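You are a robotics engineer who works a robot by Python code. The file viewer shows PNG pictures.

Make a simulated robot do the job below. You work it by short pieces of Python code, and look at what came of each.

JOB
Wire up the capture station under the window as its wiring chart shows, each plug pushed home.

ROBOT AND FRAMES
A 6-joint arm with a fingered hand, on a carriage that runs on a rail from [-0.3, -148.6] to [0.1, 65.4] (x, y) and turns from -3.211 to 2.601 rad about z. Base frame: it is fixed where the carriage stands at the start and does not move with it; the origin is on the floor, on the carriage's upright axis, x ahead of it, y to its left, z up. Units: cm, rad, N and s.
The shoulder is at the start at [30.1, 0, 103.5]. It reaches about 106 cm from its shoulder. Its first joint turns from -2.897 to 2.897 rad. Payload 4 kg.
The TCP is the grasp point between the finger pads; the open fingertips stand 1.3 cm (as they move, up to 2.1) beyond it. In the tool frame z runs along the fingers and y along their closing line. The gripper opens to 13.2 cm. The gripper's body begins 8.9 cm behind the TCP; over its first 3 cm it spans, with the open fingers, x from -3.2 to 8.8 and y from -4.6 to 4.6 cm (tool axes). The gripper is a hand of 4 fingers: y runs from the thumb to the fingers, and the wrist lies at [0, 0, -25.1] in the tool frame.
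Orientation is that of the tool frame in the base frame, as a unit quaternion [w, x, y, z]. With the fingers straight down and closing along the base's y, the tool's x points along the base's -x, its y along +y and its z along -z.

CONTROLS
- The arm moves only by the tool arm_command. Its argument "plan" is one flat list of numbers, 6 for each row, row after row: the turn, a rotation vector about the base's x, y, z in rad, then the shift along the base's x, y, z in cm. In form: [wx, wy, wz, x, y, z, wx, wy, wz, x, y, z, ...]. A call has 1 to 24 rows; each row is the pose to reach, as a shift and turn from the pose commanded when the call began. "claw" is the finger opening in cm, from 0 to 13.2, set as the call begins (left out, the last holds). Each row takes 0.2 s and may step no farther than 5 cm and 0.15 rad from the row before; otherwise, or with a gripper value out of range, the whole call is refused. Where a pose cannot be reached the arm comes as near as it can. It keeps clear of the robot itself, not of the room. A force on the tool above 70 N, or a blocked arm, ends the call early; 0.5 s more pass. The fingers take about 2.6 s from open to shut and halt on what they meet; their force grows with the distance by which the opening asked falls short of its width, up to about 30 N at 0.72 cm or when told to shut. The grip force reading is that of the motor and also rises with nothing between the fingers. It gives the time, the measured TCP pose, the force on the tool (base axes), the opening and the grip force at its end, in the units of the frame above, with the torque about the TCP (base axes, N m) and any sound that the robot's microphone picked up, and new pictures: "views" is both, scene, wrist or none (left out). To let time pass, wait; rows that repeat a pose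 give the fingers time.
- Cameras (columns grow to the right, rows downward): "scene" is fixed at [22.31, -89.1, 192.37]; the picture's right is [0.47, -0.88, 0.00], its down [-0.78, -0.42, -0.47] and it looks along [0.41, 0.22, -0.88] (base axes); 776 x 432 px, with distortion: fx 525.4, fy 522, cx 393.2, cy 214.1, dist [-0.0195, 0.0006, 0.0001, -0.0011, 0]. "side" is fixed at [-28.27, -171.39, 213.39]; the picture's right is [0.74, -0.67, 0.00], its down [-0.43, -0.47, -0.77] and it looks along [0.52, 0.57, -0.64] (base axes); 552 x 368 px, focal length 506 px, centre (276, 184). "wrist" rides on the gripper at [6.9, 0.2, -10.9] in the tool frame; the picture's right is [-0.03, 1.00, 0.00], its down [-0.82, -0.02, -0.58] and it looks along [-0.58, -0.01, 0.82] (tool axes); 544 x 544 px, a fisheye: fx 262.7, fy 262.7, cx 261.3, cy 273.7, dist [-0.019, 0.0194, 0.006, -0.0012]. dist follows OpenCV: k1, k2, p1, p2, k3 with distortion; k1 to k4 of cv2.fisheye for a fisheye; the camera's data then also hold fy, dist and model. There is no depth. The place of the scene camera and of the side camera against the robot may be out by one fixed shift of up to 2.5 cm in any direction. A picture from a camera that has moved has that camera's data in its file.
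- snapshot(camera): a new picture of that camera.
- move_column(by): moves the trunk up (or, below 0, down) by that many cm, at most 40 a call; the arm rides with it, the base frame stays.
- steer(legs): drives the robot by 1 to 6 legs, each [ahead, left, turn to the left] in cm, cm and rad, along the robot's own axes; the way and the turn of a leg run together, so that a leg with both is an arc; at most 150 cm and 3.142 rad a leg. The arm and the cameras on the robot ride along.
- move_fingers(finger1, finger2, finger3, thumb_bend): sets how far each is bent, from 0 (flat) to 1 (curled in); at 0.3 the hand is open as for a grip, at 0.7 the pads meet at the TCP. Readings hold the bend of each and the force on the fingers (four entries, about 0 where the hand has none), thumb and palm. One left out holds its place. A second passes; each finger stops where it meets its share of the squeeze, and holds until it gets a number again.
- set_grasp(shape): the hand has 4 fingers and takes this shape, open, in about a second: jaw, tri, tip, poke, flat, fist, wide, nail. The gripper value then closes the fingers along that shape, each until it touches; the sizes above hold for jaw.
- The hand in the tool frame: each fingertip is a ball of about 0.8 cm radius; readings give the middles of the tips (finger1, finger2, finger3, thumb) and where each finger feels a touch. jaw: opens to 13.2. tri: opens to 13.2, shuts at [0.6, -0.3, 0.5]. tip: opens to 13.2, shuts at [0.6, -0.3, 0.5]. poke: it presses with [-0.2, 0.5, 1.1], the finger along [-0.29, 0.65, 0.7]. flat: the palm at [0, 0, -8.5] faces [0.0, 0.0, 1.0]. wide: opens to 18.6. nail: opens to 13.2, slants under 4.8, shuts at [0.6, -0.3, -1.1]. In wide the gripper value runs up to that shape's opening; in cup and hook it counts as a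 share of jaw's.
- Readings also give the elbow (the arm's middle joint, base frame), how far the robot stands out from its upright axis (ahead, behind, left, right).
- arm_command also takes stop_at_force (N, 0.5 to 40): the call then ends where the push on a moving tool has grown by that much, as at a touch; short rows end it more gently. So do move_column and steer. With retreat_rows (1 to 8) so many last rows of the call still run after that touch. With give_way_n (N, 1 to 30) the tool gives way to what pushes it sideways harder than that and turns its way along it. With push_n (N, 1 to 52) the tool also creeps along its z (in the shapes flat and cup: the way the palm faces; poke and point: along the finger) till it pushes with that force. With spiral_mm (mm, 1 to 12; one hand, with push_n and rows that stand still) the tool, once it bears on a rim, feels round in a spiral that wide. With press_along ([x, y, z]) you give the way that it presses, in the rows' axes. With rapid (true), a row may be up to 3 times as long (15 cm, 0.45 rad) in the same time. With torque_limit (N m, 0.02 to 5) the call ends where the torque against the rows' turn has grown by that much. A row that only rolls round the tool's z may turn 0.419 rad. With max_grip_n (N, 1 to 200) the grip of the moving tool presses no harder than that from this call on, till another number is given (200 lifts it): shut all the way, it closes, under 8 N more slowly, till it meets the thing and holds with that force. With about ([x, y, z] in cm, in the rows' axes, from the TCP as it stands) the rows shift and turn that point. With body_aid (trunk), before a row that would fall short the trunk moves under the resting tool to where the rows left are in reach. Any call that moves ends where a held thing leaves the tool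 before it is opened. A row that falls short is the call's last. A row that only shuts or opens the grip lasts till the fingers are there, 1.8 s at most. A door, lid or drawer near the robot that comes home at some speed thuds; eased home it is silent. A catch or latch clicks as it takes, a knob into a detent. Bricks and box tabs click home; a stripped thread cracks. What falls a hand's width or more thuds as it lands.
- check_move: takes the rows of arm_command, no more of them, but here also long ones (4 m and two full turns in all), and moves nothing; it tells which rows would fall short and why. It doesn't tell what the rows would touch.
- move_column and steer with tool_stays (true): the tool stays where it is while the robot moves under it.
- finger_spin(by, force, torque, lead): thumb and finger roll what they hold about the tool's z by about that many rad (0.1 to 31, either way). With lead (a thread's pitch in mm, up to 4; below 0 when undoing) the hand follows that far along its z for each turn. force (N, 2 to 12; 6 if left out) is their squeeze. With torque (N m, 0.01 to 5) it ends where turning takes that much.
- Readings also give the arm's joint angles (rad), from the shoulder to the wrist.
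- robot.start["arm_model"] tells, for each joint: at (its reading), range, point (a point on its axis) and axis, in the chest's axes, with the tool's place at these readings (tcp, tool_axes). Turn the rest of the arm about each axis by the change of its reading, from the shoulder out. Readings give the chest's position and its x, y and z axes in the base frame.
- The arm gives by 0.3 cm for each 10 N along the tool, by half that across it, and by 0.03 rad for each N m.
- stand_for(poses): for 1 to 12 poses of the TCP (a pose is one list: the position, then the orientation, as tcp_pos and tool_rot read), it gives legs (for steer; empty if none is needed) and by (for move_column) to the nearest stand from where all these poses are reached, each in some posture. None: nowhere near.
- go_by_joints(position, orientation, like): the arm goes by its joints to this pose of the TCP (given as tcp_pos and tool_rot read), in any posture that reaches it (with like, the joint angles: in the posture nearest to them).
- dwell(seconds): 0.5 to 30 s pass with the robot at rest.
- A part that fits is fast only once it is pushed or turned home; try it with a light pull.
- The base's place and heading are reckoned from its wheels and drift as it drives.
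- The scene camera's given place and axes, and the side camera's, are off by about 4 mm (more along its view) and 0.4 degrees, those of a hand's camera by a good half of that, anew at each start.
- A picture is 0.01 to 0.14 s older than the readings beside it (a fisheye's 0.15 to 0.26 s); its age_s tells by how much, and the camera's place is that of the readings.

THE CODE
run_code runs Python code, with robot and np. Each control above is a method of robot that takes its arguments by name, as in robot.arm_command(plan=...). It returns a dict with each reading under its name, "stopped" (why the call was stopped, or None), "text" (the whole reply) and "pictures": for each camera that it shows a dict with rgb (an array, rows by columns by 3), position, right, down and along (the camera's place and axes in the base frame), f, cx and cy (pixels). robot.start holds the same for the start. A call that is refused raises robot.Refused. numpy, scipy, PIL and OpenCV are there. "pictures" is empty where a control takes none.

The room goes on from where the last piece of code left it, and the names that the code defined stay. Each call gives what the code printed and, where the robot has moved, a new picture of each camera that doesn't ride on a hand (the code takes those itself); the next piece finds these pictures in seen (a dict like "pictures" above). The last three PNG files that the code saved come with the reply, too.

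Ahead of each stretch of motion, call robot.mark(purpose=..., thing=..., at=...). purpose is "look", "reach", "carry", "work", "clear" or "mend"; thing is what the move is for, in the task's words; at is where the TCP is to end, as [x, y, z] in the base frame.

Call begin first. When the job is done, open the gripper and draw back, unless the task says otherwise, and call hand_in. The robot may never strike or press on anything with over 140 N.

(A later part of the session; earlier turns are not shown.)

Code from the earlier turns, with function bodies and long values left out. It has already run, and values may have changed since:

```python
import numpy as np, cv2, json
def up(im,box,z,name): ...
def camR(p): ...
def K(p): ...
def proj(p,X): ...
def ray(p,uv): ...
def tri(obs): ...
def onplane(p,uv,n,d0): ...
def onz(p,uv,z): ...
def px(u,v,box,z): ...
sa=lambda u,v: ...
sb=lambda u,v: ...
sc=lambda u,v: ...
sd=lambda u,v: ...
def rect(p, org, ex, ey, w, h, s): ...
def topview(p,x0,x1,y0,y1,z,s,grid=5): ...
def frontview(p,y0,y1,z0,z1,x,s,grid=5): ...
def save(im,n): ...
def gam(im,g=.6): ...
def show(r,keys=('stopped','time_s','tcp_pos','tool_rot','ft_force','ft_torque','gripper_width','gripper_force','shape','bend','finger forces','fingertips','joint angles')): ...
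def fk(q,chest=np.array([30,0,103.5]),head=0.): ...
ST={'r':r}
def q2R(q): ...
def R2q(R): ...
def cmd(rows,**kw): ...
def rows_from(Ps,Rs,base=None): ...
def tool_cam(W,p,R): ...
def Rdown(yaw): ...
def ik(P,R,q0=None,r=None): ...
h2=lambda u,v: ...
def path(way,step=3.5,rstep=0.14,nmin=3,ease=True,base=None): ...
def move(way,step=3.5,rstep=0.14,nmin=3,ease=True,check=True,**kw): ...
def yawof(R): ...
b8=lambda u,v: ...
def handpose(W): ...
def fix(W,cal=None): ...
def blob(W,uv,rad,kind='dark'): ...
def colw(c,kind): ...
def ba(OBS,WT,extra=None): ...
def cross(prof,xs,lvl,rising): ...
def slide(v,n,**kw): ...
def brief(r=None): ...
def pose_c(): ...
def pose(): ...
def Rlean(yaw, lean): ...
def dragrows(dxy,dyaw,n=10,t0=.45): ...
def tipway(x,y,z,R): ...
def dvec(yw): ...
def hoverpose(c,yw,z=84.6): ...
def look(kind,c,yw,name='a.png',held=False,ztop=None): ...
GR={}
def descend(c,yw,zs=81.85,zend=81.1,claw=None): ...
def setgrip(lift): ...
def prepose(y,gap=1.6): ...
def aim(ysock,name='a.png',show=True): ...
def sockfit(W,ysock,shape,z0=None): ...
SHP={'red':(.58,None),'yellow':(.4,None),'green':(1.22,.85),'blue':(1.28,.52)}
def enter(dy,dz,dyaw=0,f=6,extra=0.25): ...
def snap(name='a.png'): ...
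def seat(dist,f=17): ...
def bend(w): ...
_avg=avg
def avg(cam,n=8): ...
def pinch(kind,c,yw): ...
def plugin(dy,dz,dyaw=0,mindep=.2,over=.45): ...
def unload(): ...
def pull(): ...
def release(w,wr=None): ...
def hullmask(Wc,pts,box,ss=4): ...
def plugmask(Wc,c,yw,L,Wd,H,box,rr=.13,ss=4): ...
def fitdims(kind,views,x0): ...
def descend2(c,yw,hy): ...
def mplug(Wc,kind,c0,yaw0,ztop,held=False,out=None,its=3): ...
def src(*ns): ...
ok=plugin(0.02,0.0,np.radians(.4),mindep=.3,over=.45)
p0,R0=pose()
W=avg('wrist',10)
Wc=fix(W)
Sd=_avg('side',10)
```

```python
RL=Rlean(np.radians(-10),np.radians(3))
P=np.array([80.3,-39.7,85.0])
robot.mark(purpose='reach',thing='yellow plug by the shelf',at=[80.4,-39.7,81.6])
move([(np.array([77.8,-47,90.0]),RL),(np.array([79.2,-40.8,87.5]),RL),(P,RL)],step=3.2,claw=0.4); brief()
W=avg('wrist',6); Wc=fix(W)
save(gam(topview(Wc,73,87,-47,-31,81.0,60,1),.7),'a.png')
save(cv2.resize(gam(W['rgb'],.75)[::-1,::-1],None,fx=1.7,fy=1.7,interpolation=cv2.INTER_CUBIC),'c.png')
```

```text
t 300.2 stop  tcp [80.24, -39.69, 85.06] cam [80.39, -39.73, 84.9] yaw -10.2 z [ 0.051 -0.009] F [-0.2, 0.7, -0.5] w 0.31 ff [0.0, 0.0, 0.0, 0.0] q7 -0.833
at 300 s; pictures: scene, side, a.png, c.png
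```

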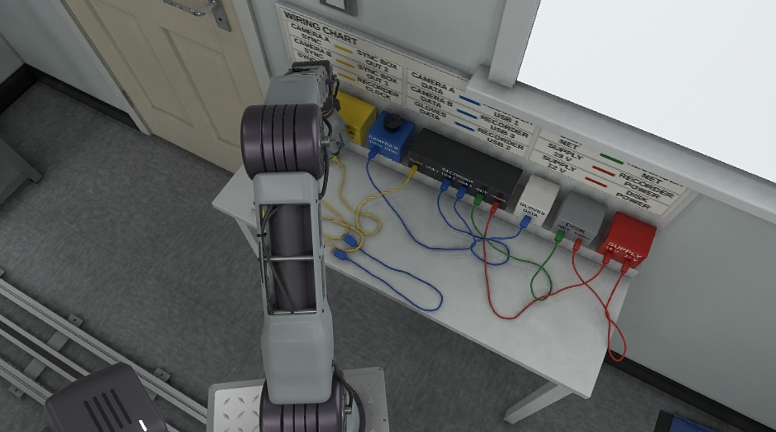

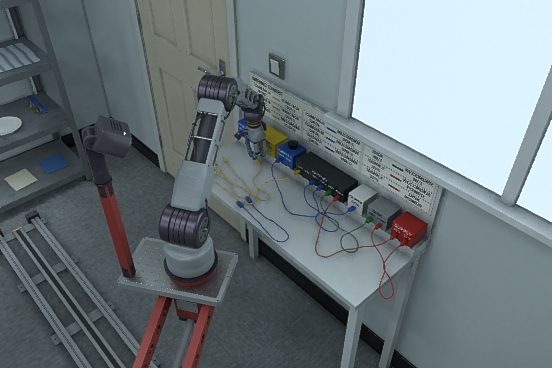

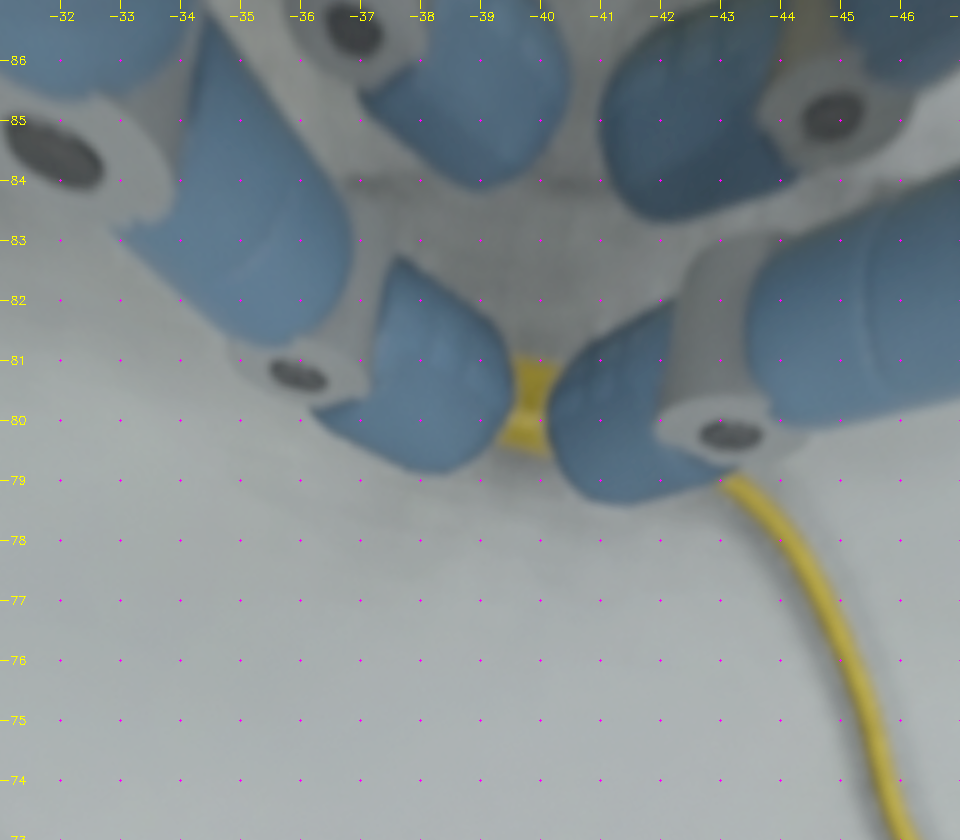

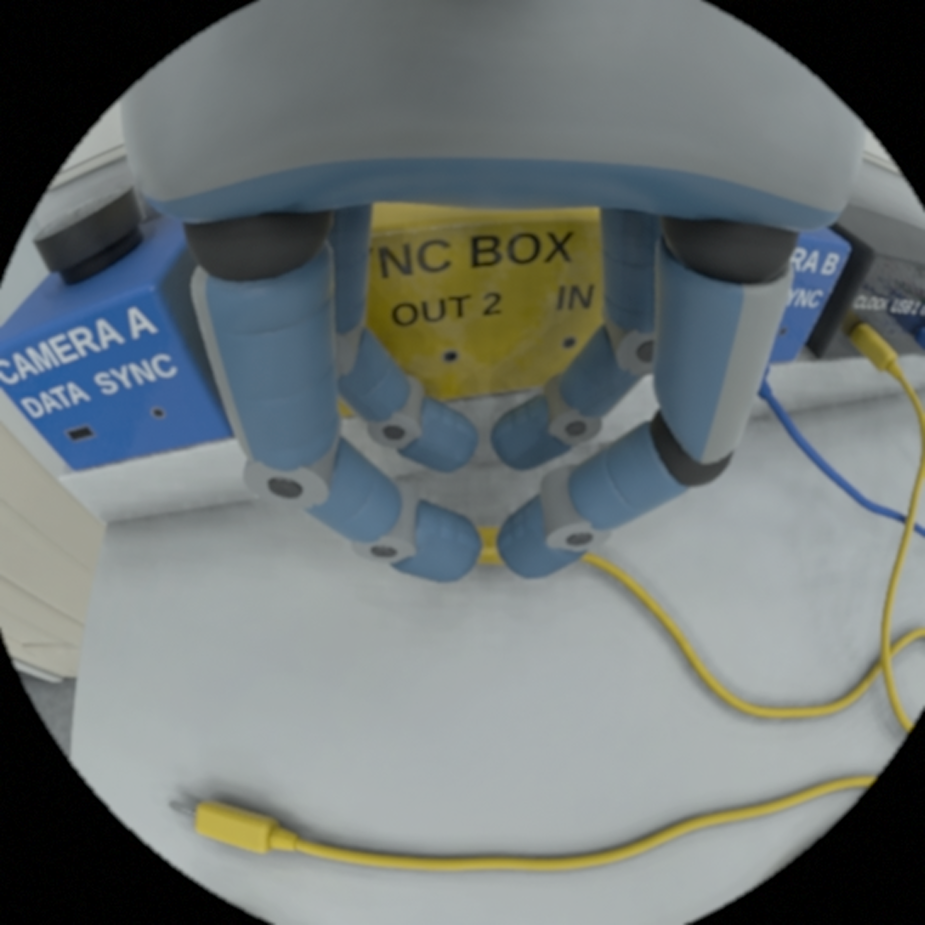

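```python
P=np.array([80.4,-39.75,81.65])
move([(P+[0,0,1.4],RL),(P,RL)],step=.55,stop_at_force=3.0); brief(); print(ST['r'].get('touch'))
if not ST['r']['stopped']:
    R2=Rlean(np.radians(-17),np.radians(1)); P2=np.array([77.0,-39.7,81.6])
    robot.mark(purpose='work',thing='sweep the yellow plug out from the shelf',at=P2.tolist())
    move([(P2,R2)],step=.55,stop_at_force=6); brief()
W=avg('wrist',6); Wc=fix(W)
save(gam(topview(Wc,70,84,-47,-31,81.0,60,1),.7),'a.png')
```

```text
t 302.0 stop  tcp [80.37, -39.75, 81.65] cam [80.51, -39.7, 81.71] yaw -10.2 z [ 0.052 -0.007] F [-0.5, 0.0, -0.1] w 0.31 ff [0.0, 0.0, 0.1, 0.0] q7 -0.829 
None
t 304.0 stop  tcp [76.94, -39.72, 81.63] cam [76.98, -39.82, 81.54] yaw -16.8 z [ 0.023 -0.011] F [0.3, -0.7, 0.4] w 0.32 ff [0.0, 0.0, 0.1, 0.1] q7 -0.7
at 304 s; pictures: scene, side, a.png
```

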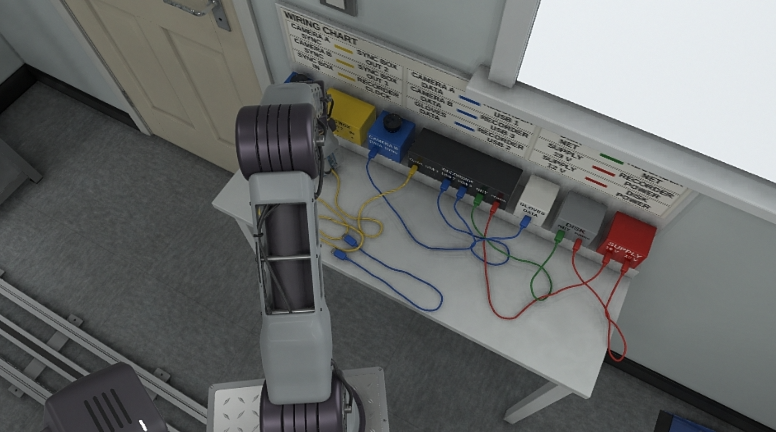

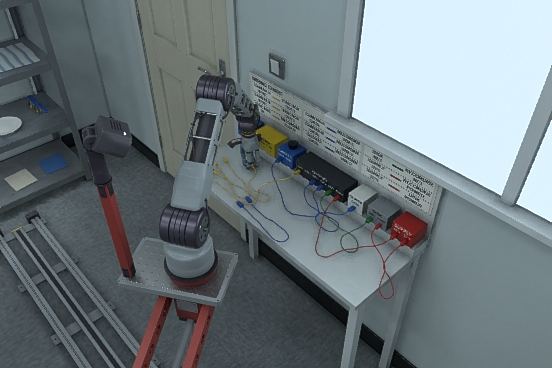

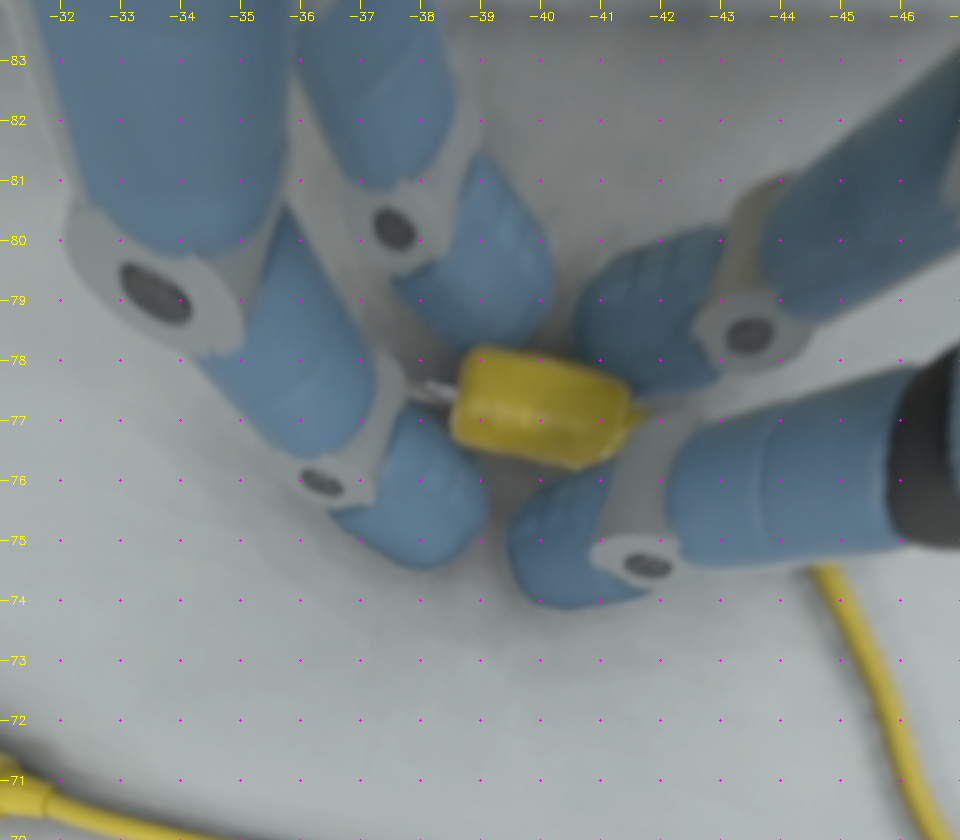

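```python
c=np.array([77.5,-40.0,81.1]); yw=np.radians(79)
P,R=hoverpose(c,yw,84.6); p0,R0=pose()
robot.mark(purpose='reach',thing='yellow plug for SYNC BOX IN',at=[P[0].round(1),P[1].round(1),81.4])
move([(p0+[.25,-.05,1.9],R0),(np.array([76.9,-41,85.0]),Rdown(np.radians(22))),(P,R)],step=1.5,claw=2.0); brief()
Wh,c,yw=look('yellow',c,yw)
```

```text
t 308.3 stop  tcp [77.06, -42.16, 84.55] cam [77.01, -42.08, 84.53] yaw 78.8 z [ 0.001 -0.004] F [-0.4, 1.0, 0.4] w 1.9 ff [0.1, 0.1, 0.0, 0.0] q7 -2.429 
plug [ 77.22 -39.91  81.1 ] yaw 80.1 w [1.12, 1.14]
at 308 s; pictures: scene, side, a.png
```

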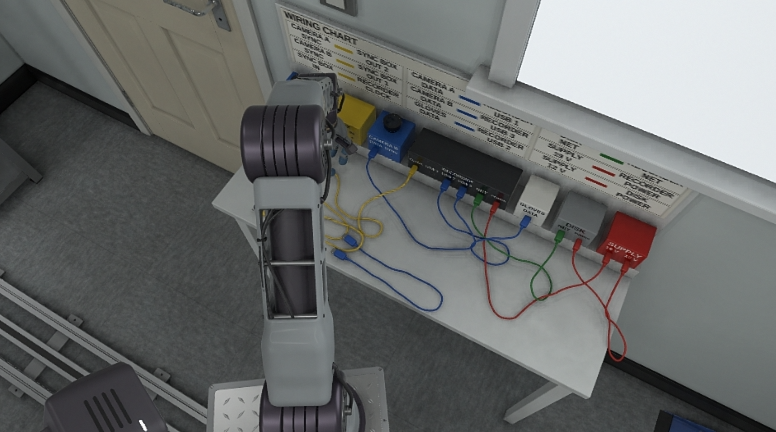

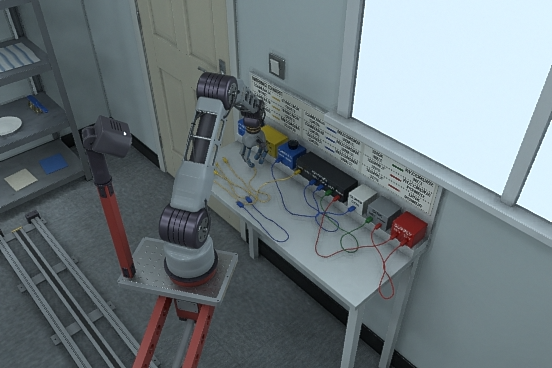

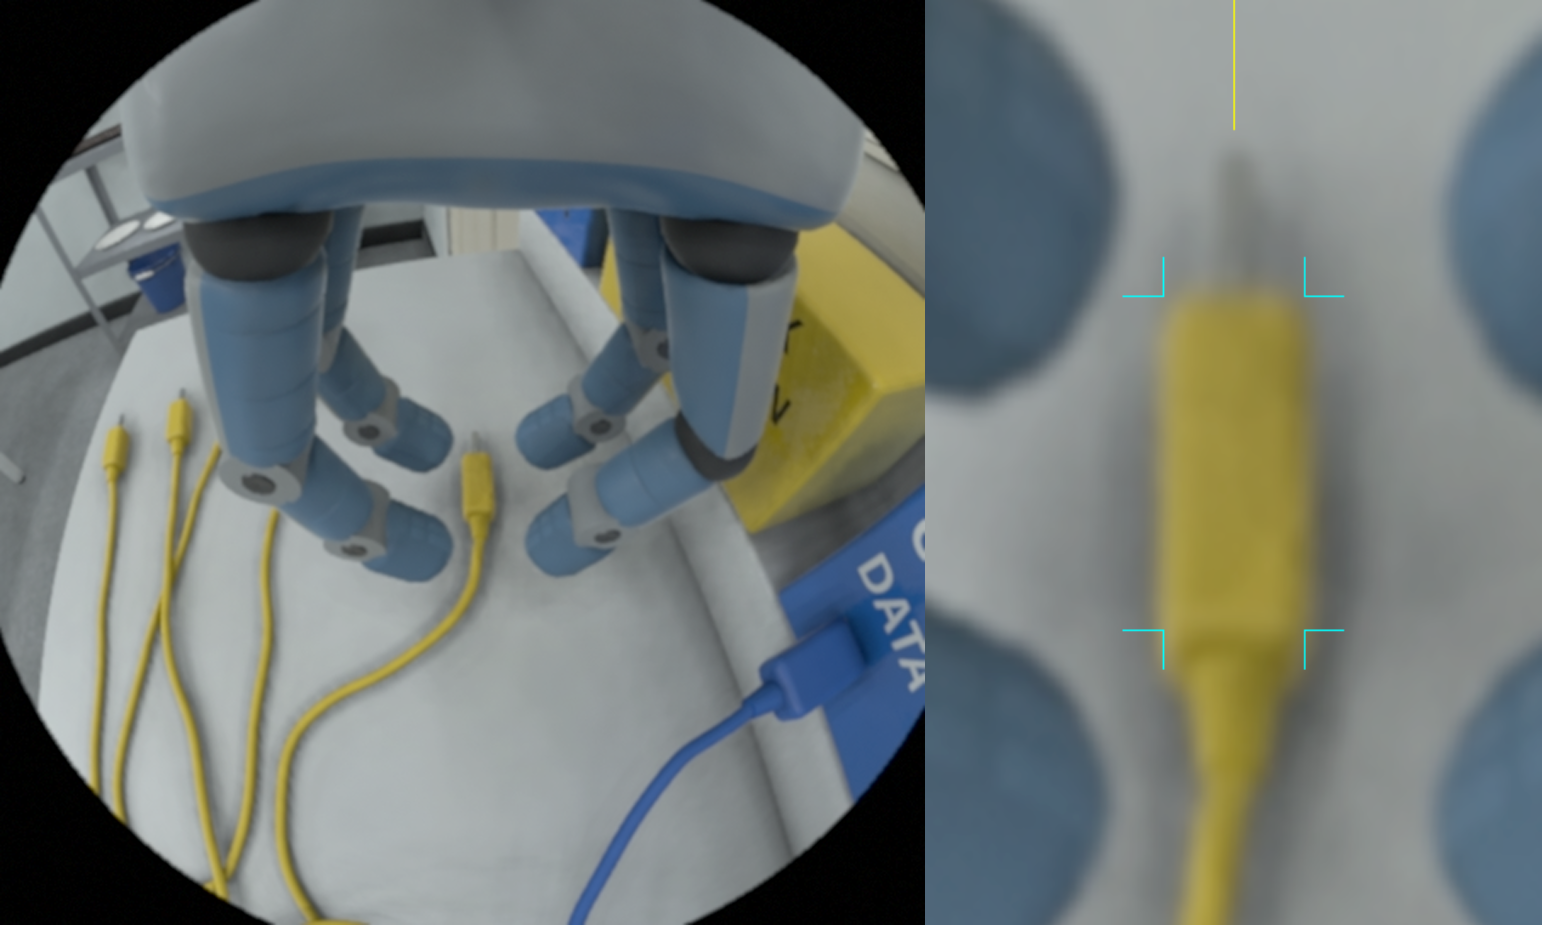

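```python
descend(c,yw); unload()
ok=pinch('yellow',c,yw); print(ok)
if ok:
    P,R=prepose(-43.85,1.5); p0,R0=pose()
    robot.mark(purpose='carry',thing='yellow plug to SYNC BOX IN',at=P.round(1).tolist())
    move([(p0+[-.2,0,2.5],R0),(np.array([75.9,-43,86.5]),Rdown(np.radians(42))),(np.array([76.6,-43.8,87.0]),Rdown(np.radians(7))),(P,R)],step=1.6); brief()
    W=aim(-43.85); ys,zs=sockfit(W,-43.85,SHP['yellow'])
```

```text
t 311.7 stop stopped in row 15: the force on the tool changed by as much  tcp [76.72, -42.08, 81.44] cam [76.84, -42.22, 81.35] yaw 79.9 z [0. 0.] F [-1.0, -0.7, 1.4] w 1.92 ff [0.4, 0.1, 0.0, 0.0] q7 -2.447 
touch [[1.68, 1.72, 1.51], None, None, None]
t 312.5 stop  tcp [76.73, -42.08, 81.45] cam [76.84, -42.22, 81.35] yaw 79.9 z [ 0.003 -0.   ] F [-0.11, 0.01, 0.19] w 2.04 ff [0.4, 9.4, 9.4, 0.1] q7 -2.447 
[[1.8, 1.81, 0.52], [-1.8, 1.16, 0.27], [-1.75, -1.2, 0.35], [1.81, -1.82, 0.51]] [[1.7, 1.69, 1.52], [-1.81, 0.53, 0.33], [-1.77, -0.59, 0.34], None]
before [-2.27 -0.05  0.29] dyaw -0.9 after [-2.44  0.    0.29] dyaw 0.1 [1.1, 1.11]
zpick 81.40 lift 0.18
grip [-2.27  0.01  0.12] zaxis 0.67 dyaw 0.1
True
t 316.4 stop  tcp [78.08, -43.77, 86.91] cam [78.07, -43.82, 86.82] yaw 0.0 z [0. 0.] F [0.6, -0.7, -1.0] w 2.04 ff [0.0, 9.6, 9.5, 0.1] q7 -1.091 
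in tool [-2.31 -0.02  0.12] was [-2.27  0.01  0.12] plug yaw 0.6 [1.08, 1.09]
tip [ 83.18 -43.79  86.2 ] hand [ 78.08 -43.8   86.87] [ 78.08 -43.8   86.87]
socket y -43.69 z(on XF) 86.26 score 2593
at 316 s; pictures: scene, side, c.png, a.png, b.png
```

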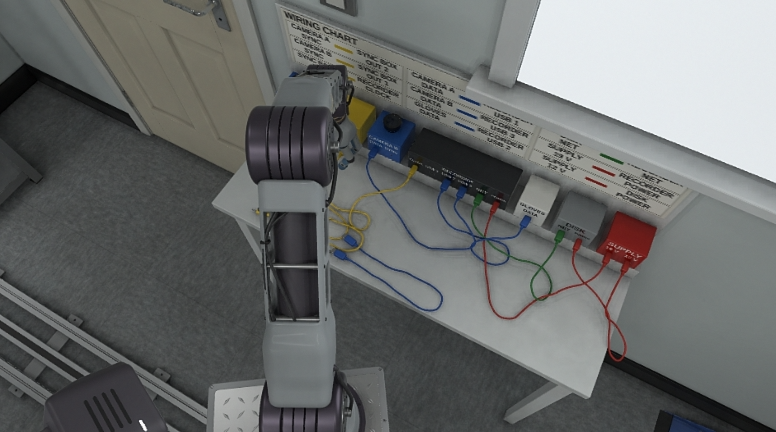

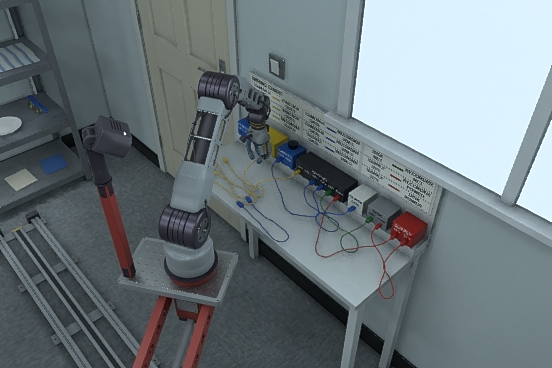

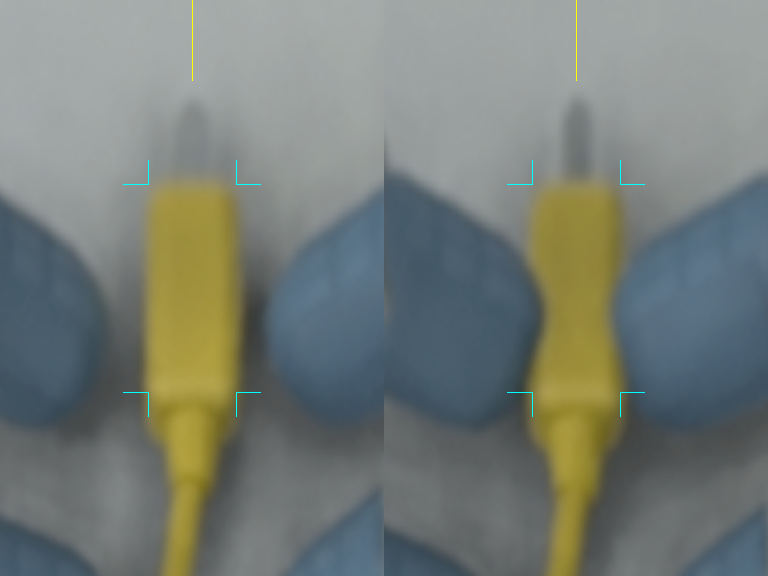

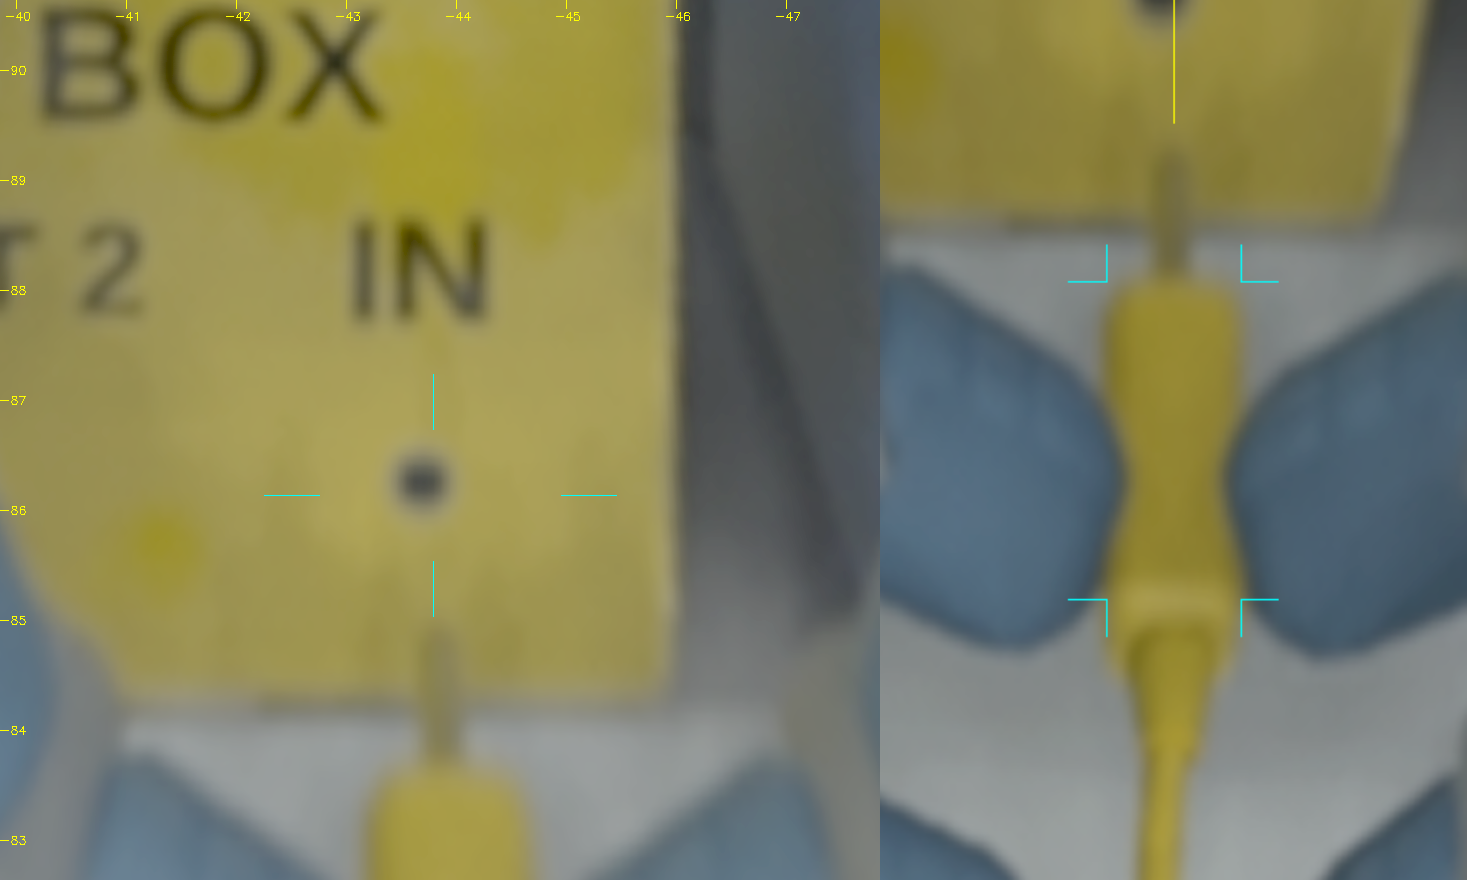

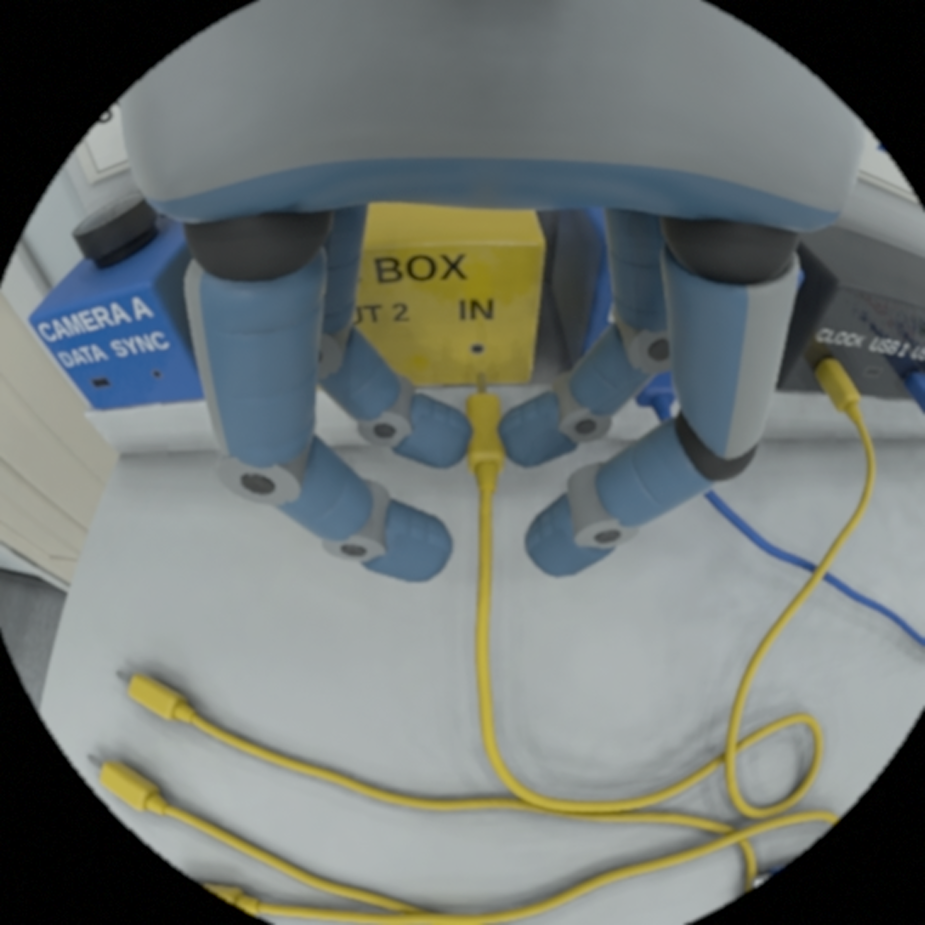

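```python
robot.mark(purpose='work',thing='yellow plug into SYNC BOX IN',at=[81.1,-43.7,86.8])
ok=plugin(0.11,-0.07,np.radians(-.3),mindep=.35,over=.45); print(ok)
```

```text
t 320.2 stop stopped in row 16: the force on the tool changed by as much  tcp [80.61, -43.64, 86.72] cam [80.62, -43.69, 86.7] yaw -0.3 z [ 0.002 -0.   ] F [-2.0, 0.0, 1.1] w 2.04 ff [0.0, 10.1, 10.0, 0.0] q7 -1.1 
gap was 1.47 depth 1.07 of 1.50
t 322.3 stop  tcp [81.18, -43.82, 86.76] cam [81.12, -43.73, 86.72] yaw -0.3 z [0. 0.] F [-10.0, 0.5, 0.5] w 2.04 ff [0.1, 10.4, 9.7, 0.0] q7 -1.107 HEARD snap
depth 1.61 [-10.0, 0.5, 0.5]
t 323.1 stop  tcp [81.05, -43.74, 86.82] cam [81.07, -43.75, 86.78] yaw -0.5 z [ 0.002 -0.   ] F [1.26, 1.4, 0.23] w 2.04 ff [0.0, 10.7, 9.4, 0.1] q7 -1.105 
True
at 323 s; pictures: scene, side, a.png, b.png
```

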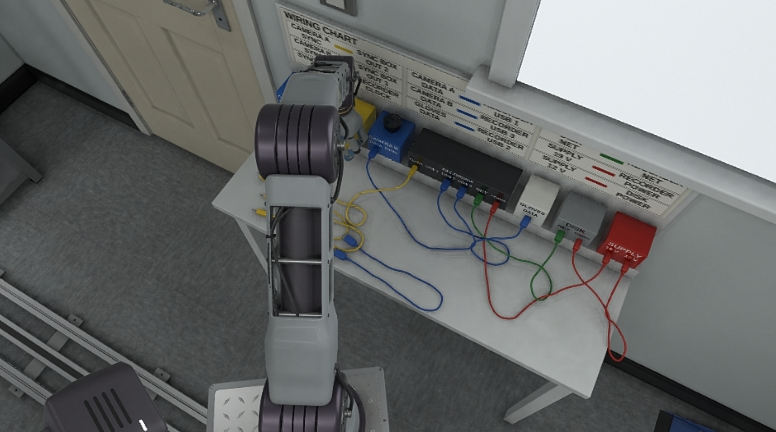

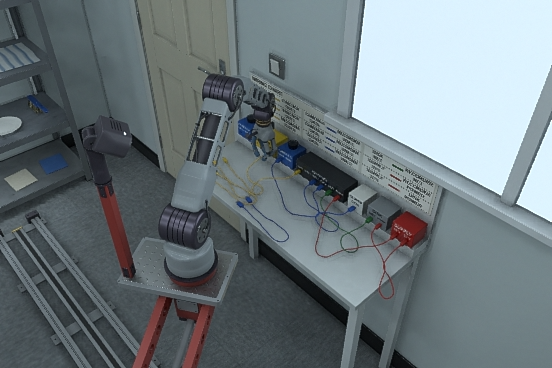

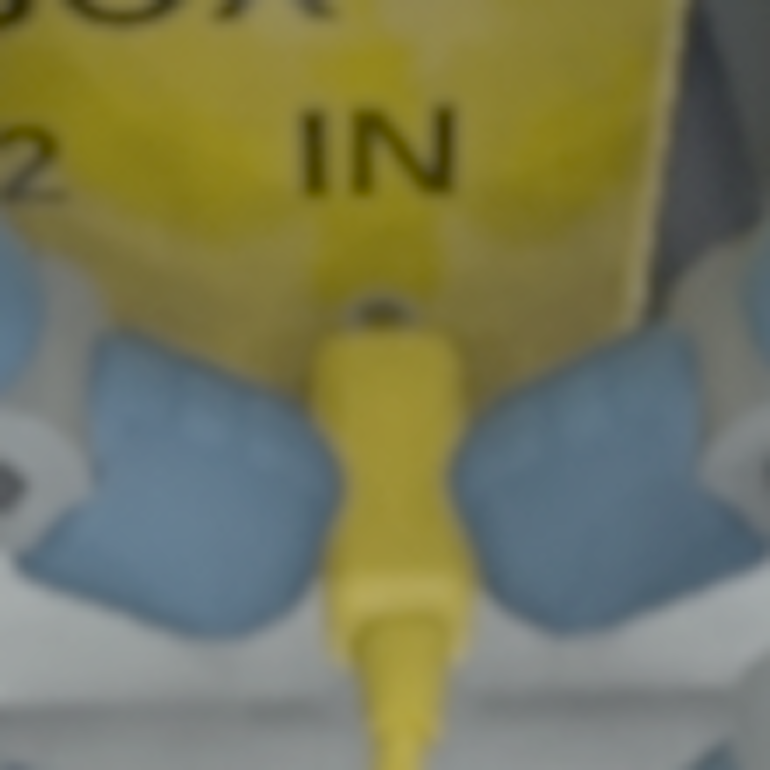

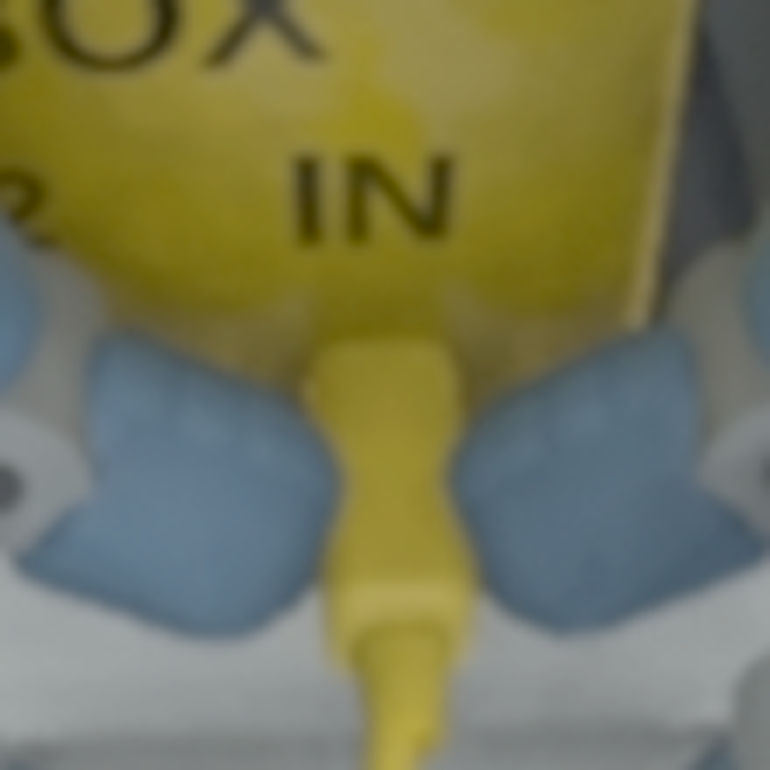

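```python
robot.mark(purpose='clear',thing='yellow plug in SYNC BOX IN',at=[77.5,-43,90.5])
r=robot.move_fingers(finger2=bend(1.95),finger3=bend(1.95),thumb_bend=bend(4.3)); ST['r']=r; brief(); print(r['fingertips'])
c=np.array([63.1,-33.0,81.1]); yw=np.radians(97)
P,R=hoverpose(c,yw,84.6); p0,R0=pose()
robot.mark(purpose='reach',thing='yellow plug for CAMERA B SYNC',at=[P[0].round(1),P[1].round(1),81.4])
move([(p0+[-.3,0,2],R0),(p0+[-3.2,.5,3.8],Rdown(np.radians(6))),(np.array([68,-37.5,88.5]),Rdown(np.radians(65))),(P,R)],step=2.2); brief()
Wh,c,yw=look('yellow',c,yw)
save(gam(topview(fix(Wh),54,76,-48,-24,80.3,40,1),.7),'b.png')
```

```text
t 324.3 stop  tcp [80.88, -43.81, 86.8] cam [81.14, -43.79, 86.68] yaw -0.5 z [ 0.002 -0.   ] F [0.48, 0.21, -0.03] w 3.33 ff [0.1, 0.0, 0.1, 0.0] q7 -1.103 
[[1.8, 1.81, 0.52], [-1.8, 1.8, 0.45], [-1.78, -1.8, 0.48], [1.84, -3.11, 0.43]]
t 328.3 stop  tcp [63.32, -34.91, 84.71] cam [63.2, -35.09, 84.61] yaw 97.2 z [ 0.007 -0.001] F [-0.2, -0.3, -0.8] w 3.33 ff [0.0, 0.0, 0.0, 0.0] q7 -2.499 
plug [ 62.67 -32.71  81.1 ] yaw 100.8 w [1.11, 1.15]
at 328 s; pictures: scene, side, a.png, b.png
```

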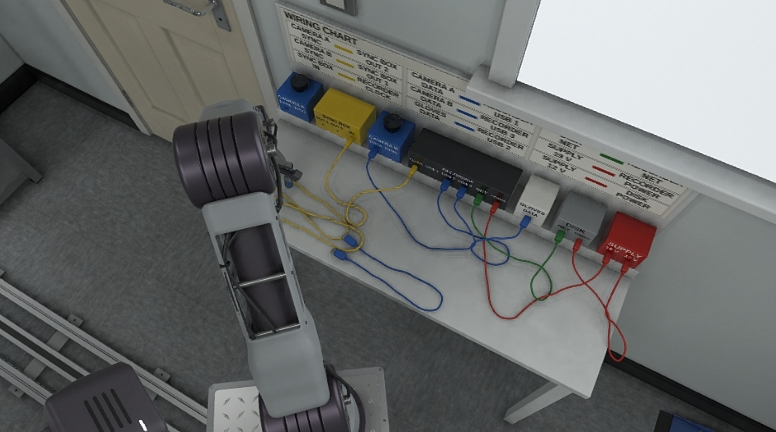

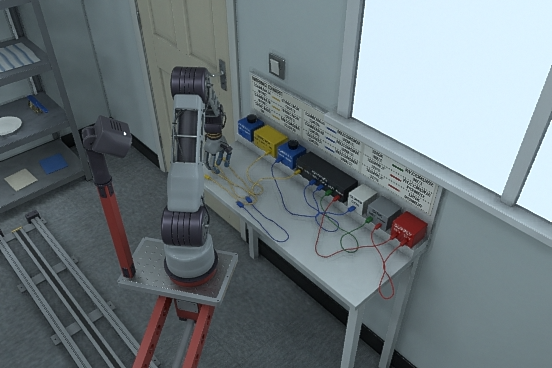

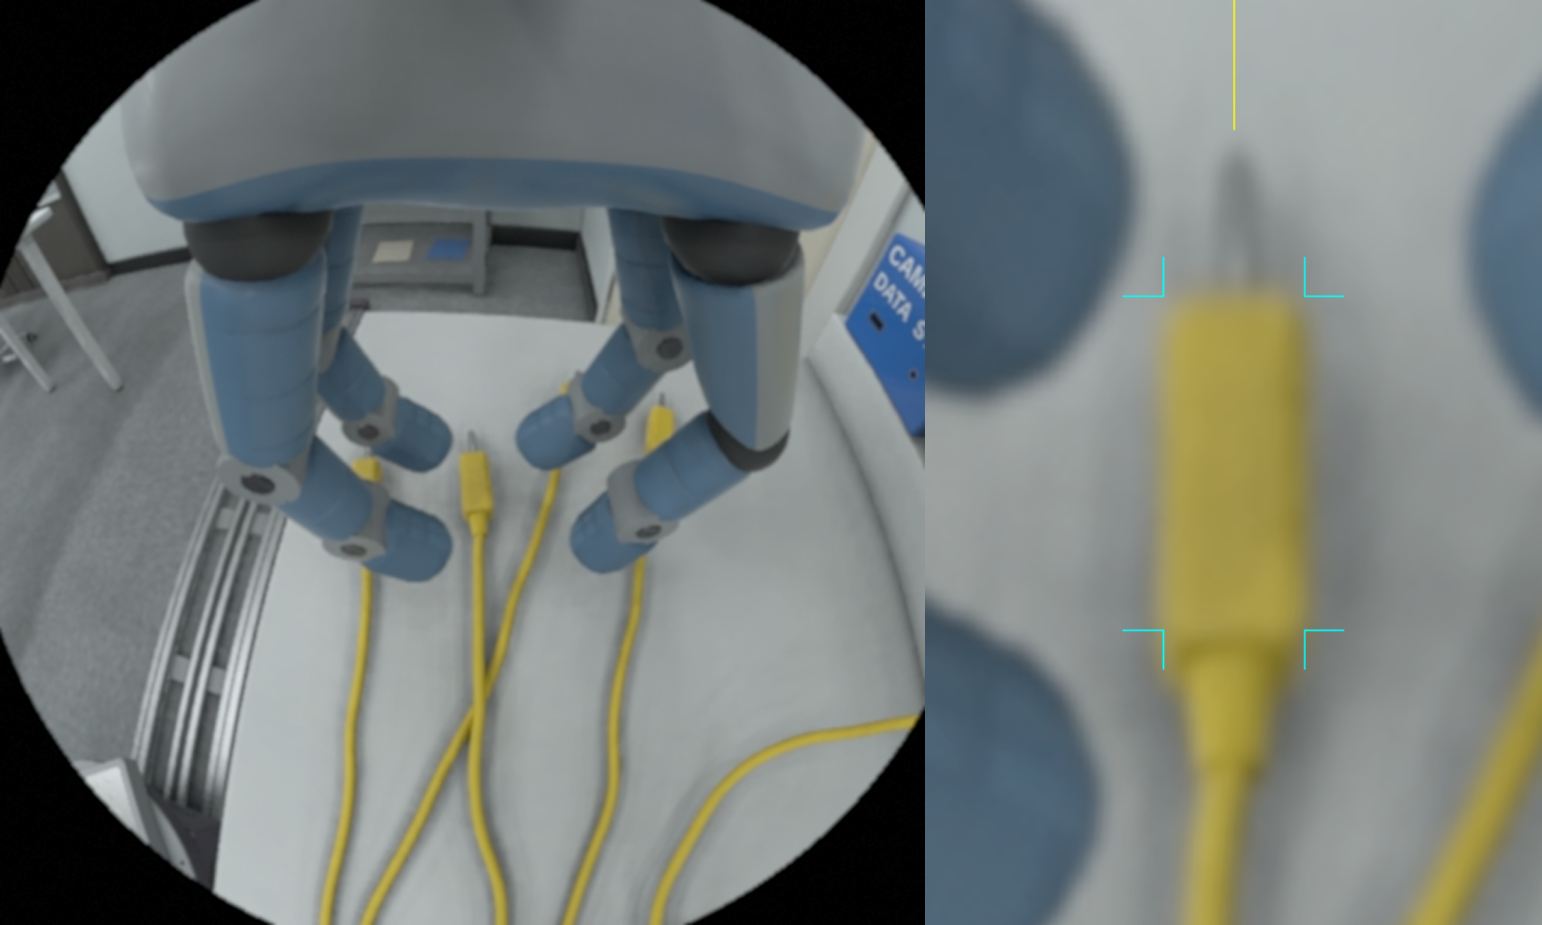

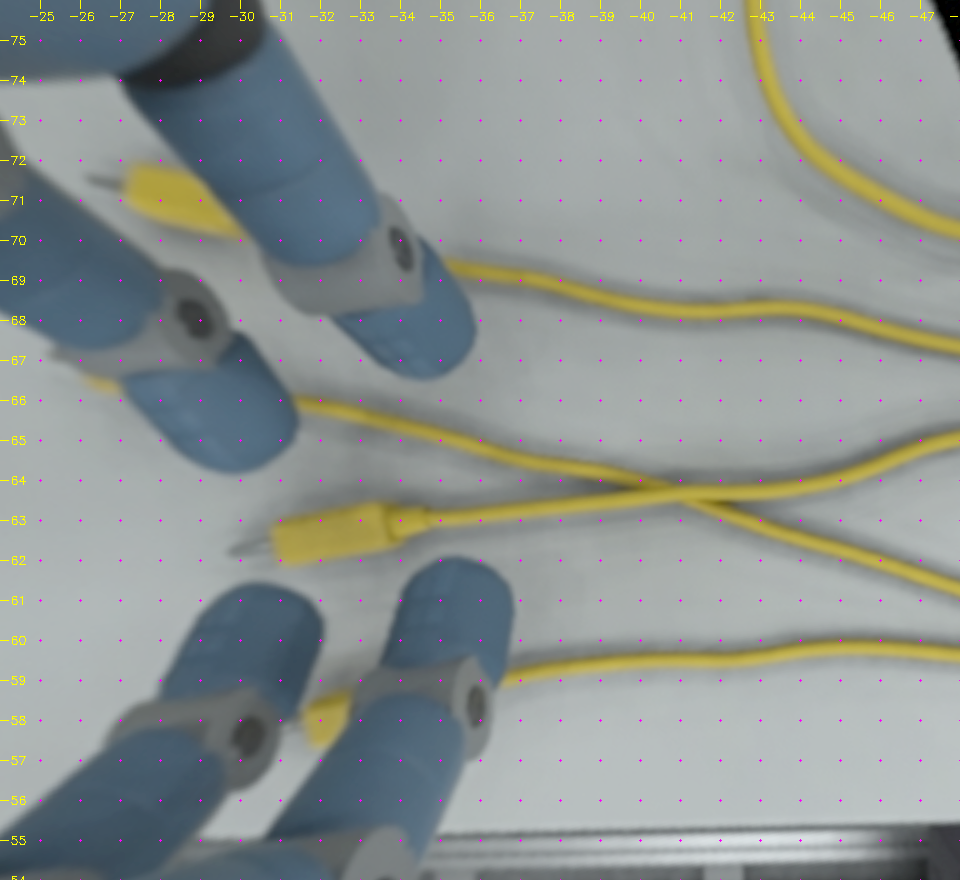

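```python
descend(c,yw); unload()
ok=pinch('yellow',c,yw); print(ok)
if ok and 81.25<GR['zpick']<81.55:
    P,R=prepose(-54.6,1.5); p0,R0=pose()
    robot.mark(purpose='carry',thing='yellow plug to CAMERA B SYNC',at=P.round(1).tolist())
    move([(p0+[.3,0,3],R0),(np.array([67.5,-41,88.3]),Rdown(np.radians(62))),(np.array([72.5,-51.5,88.8]),Rdown(np.radians(18))),(np.array([75.6,-54.4,87.4]),R),(P,R)],step=2.5); brief()
    W=aim(-54.6); ys,zs=sockfit(W,-54.6,SHP['yellow'])
```

```text
t 331.4 stop stopped in row 13: the force on the tool changed by as much  tcp [63.12, -35.07, 81.58] cam [63.02, -35.08, 81.42] yaw 100.2 z [-0.003 -0.   ] F [0.1, 0.0, 0.6] w 3.32 ff [0.0, 0.1, 0.3, 0.0] q7 -2.566 
touch None
t 332.3 stop  tcp [63.13, -34.99, 81.47] cam [63.01, -35.06, 81.45] yaw 100.2 z [-0.003 -0.   ] F [0.06, 0.03, 0.03] w 3.32 ff [0.2, 9.4, 9.4, 0.0] q7 -2.564 
[[1.8, 1.81, 0.52], [-1.79, 1.02, 0.19], [-1.84, -1.21, 0.31], [1.84, -3.11, 0.43]] [None, [-1.82, 0.56, 0.22], [-1.87, -0.59, 0.34], None]
before [-2.36 -0.26  0.4 ] dyaw -1.4 after [-2.45 -0.02  0.4 ] dyaw 0.6 [1.12, 1.14]
zpick 81.48 lift 0.09
grip [-2.34 -0.02  0.29] zaxis 0.84 dyaw 0.6
True
t 337.0 stop  tcp [77.9, -54.66, 86.99] cam [77.99, -54.68, 86.92] yaw -0.3 z [-0.    -0.004] F [0.7, 0.1, 0.2] w 3.32 ff [0.0, 9.5, 9.4, 0.0] q7 -1.25 
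in tool [-2.33 -0.06  0.29] was [-2.34 -0.02  0.29] plug yaw -0.4 [1.07, 1.08]
tip [ 83.08 -54.77  86.12] hand [ 77.95 -54.67  86.96] [ 77.95 -54.67  86.96]
socket y -54.70 z(on XF) 86.26 score 563
at 341 s; pictures: scene, side, c.png, a.png, b.png
```

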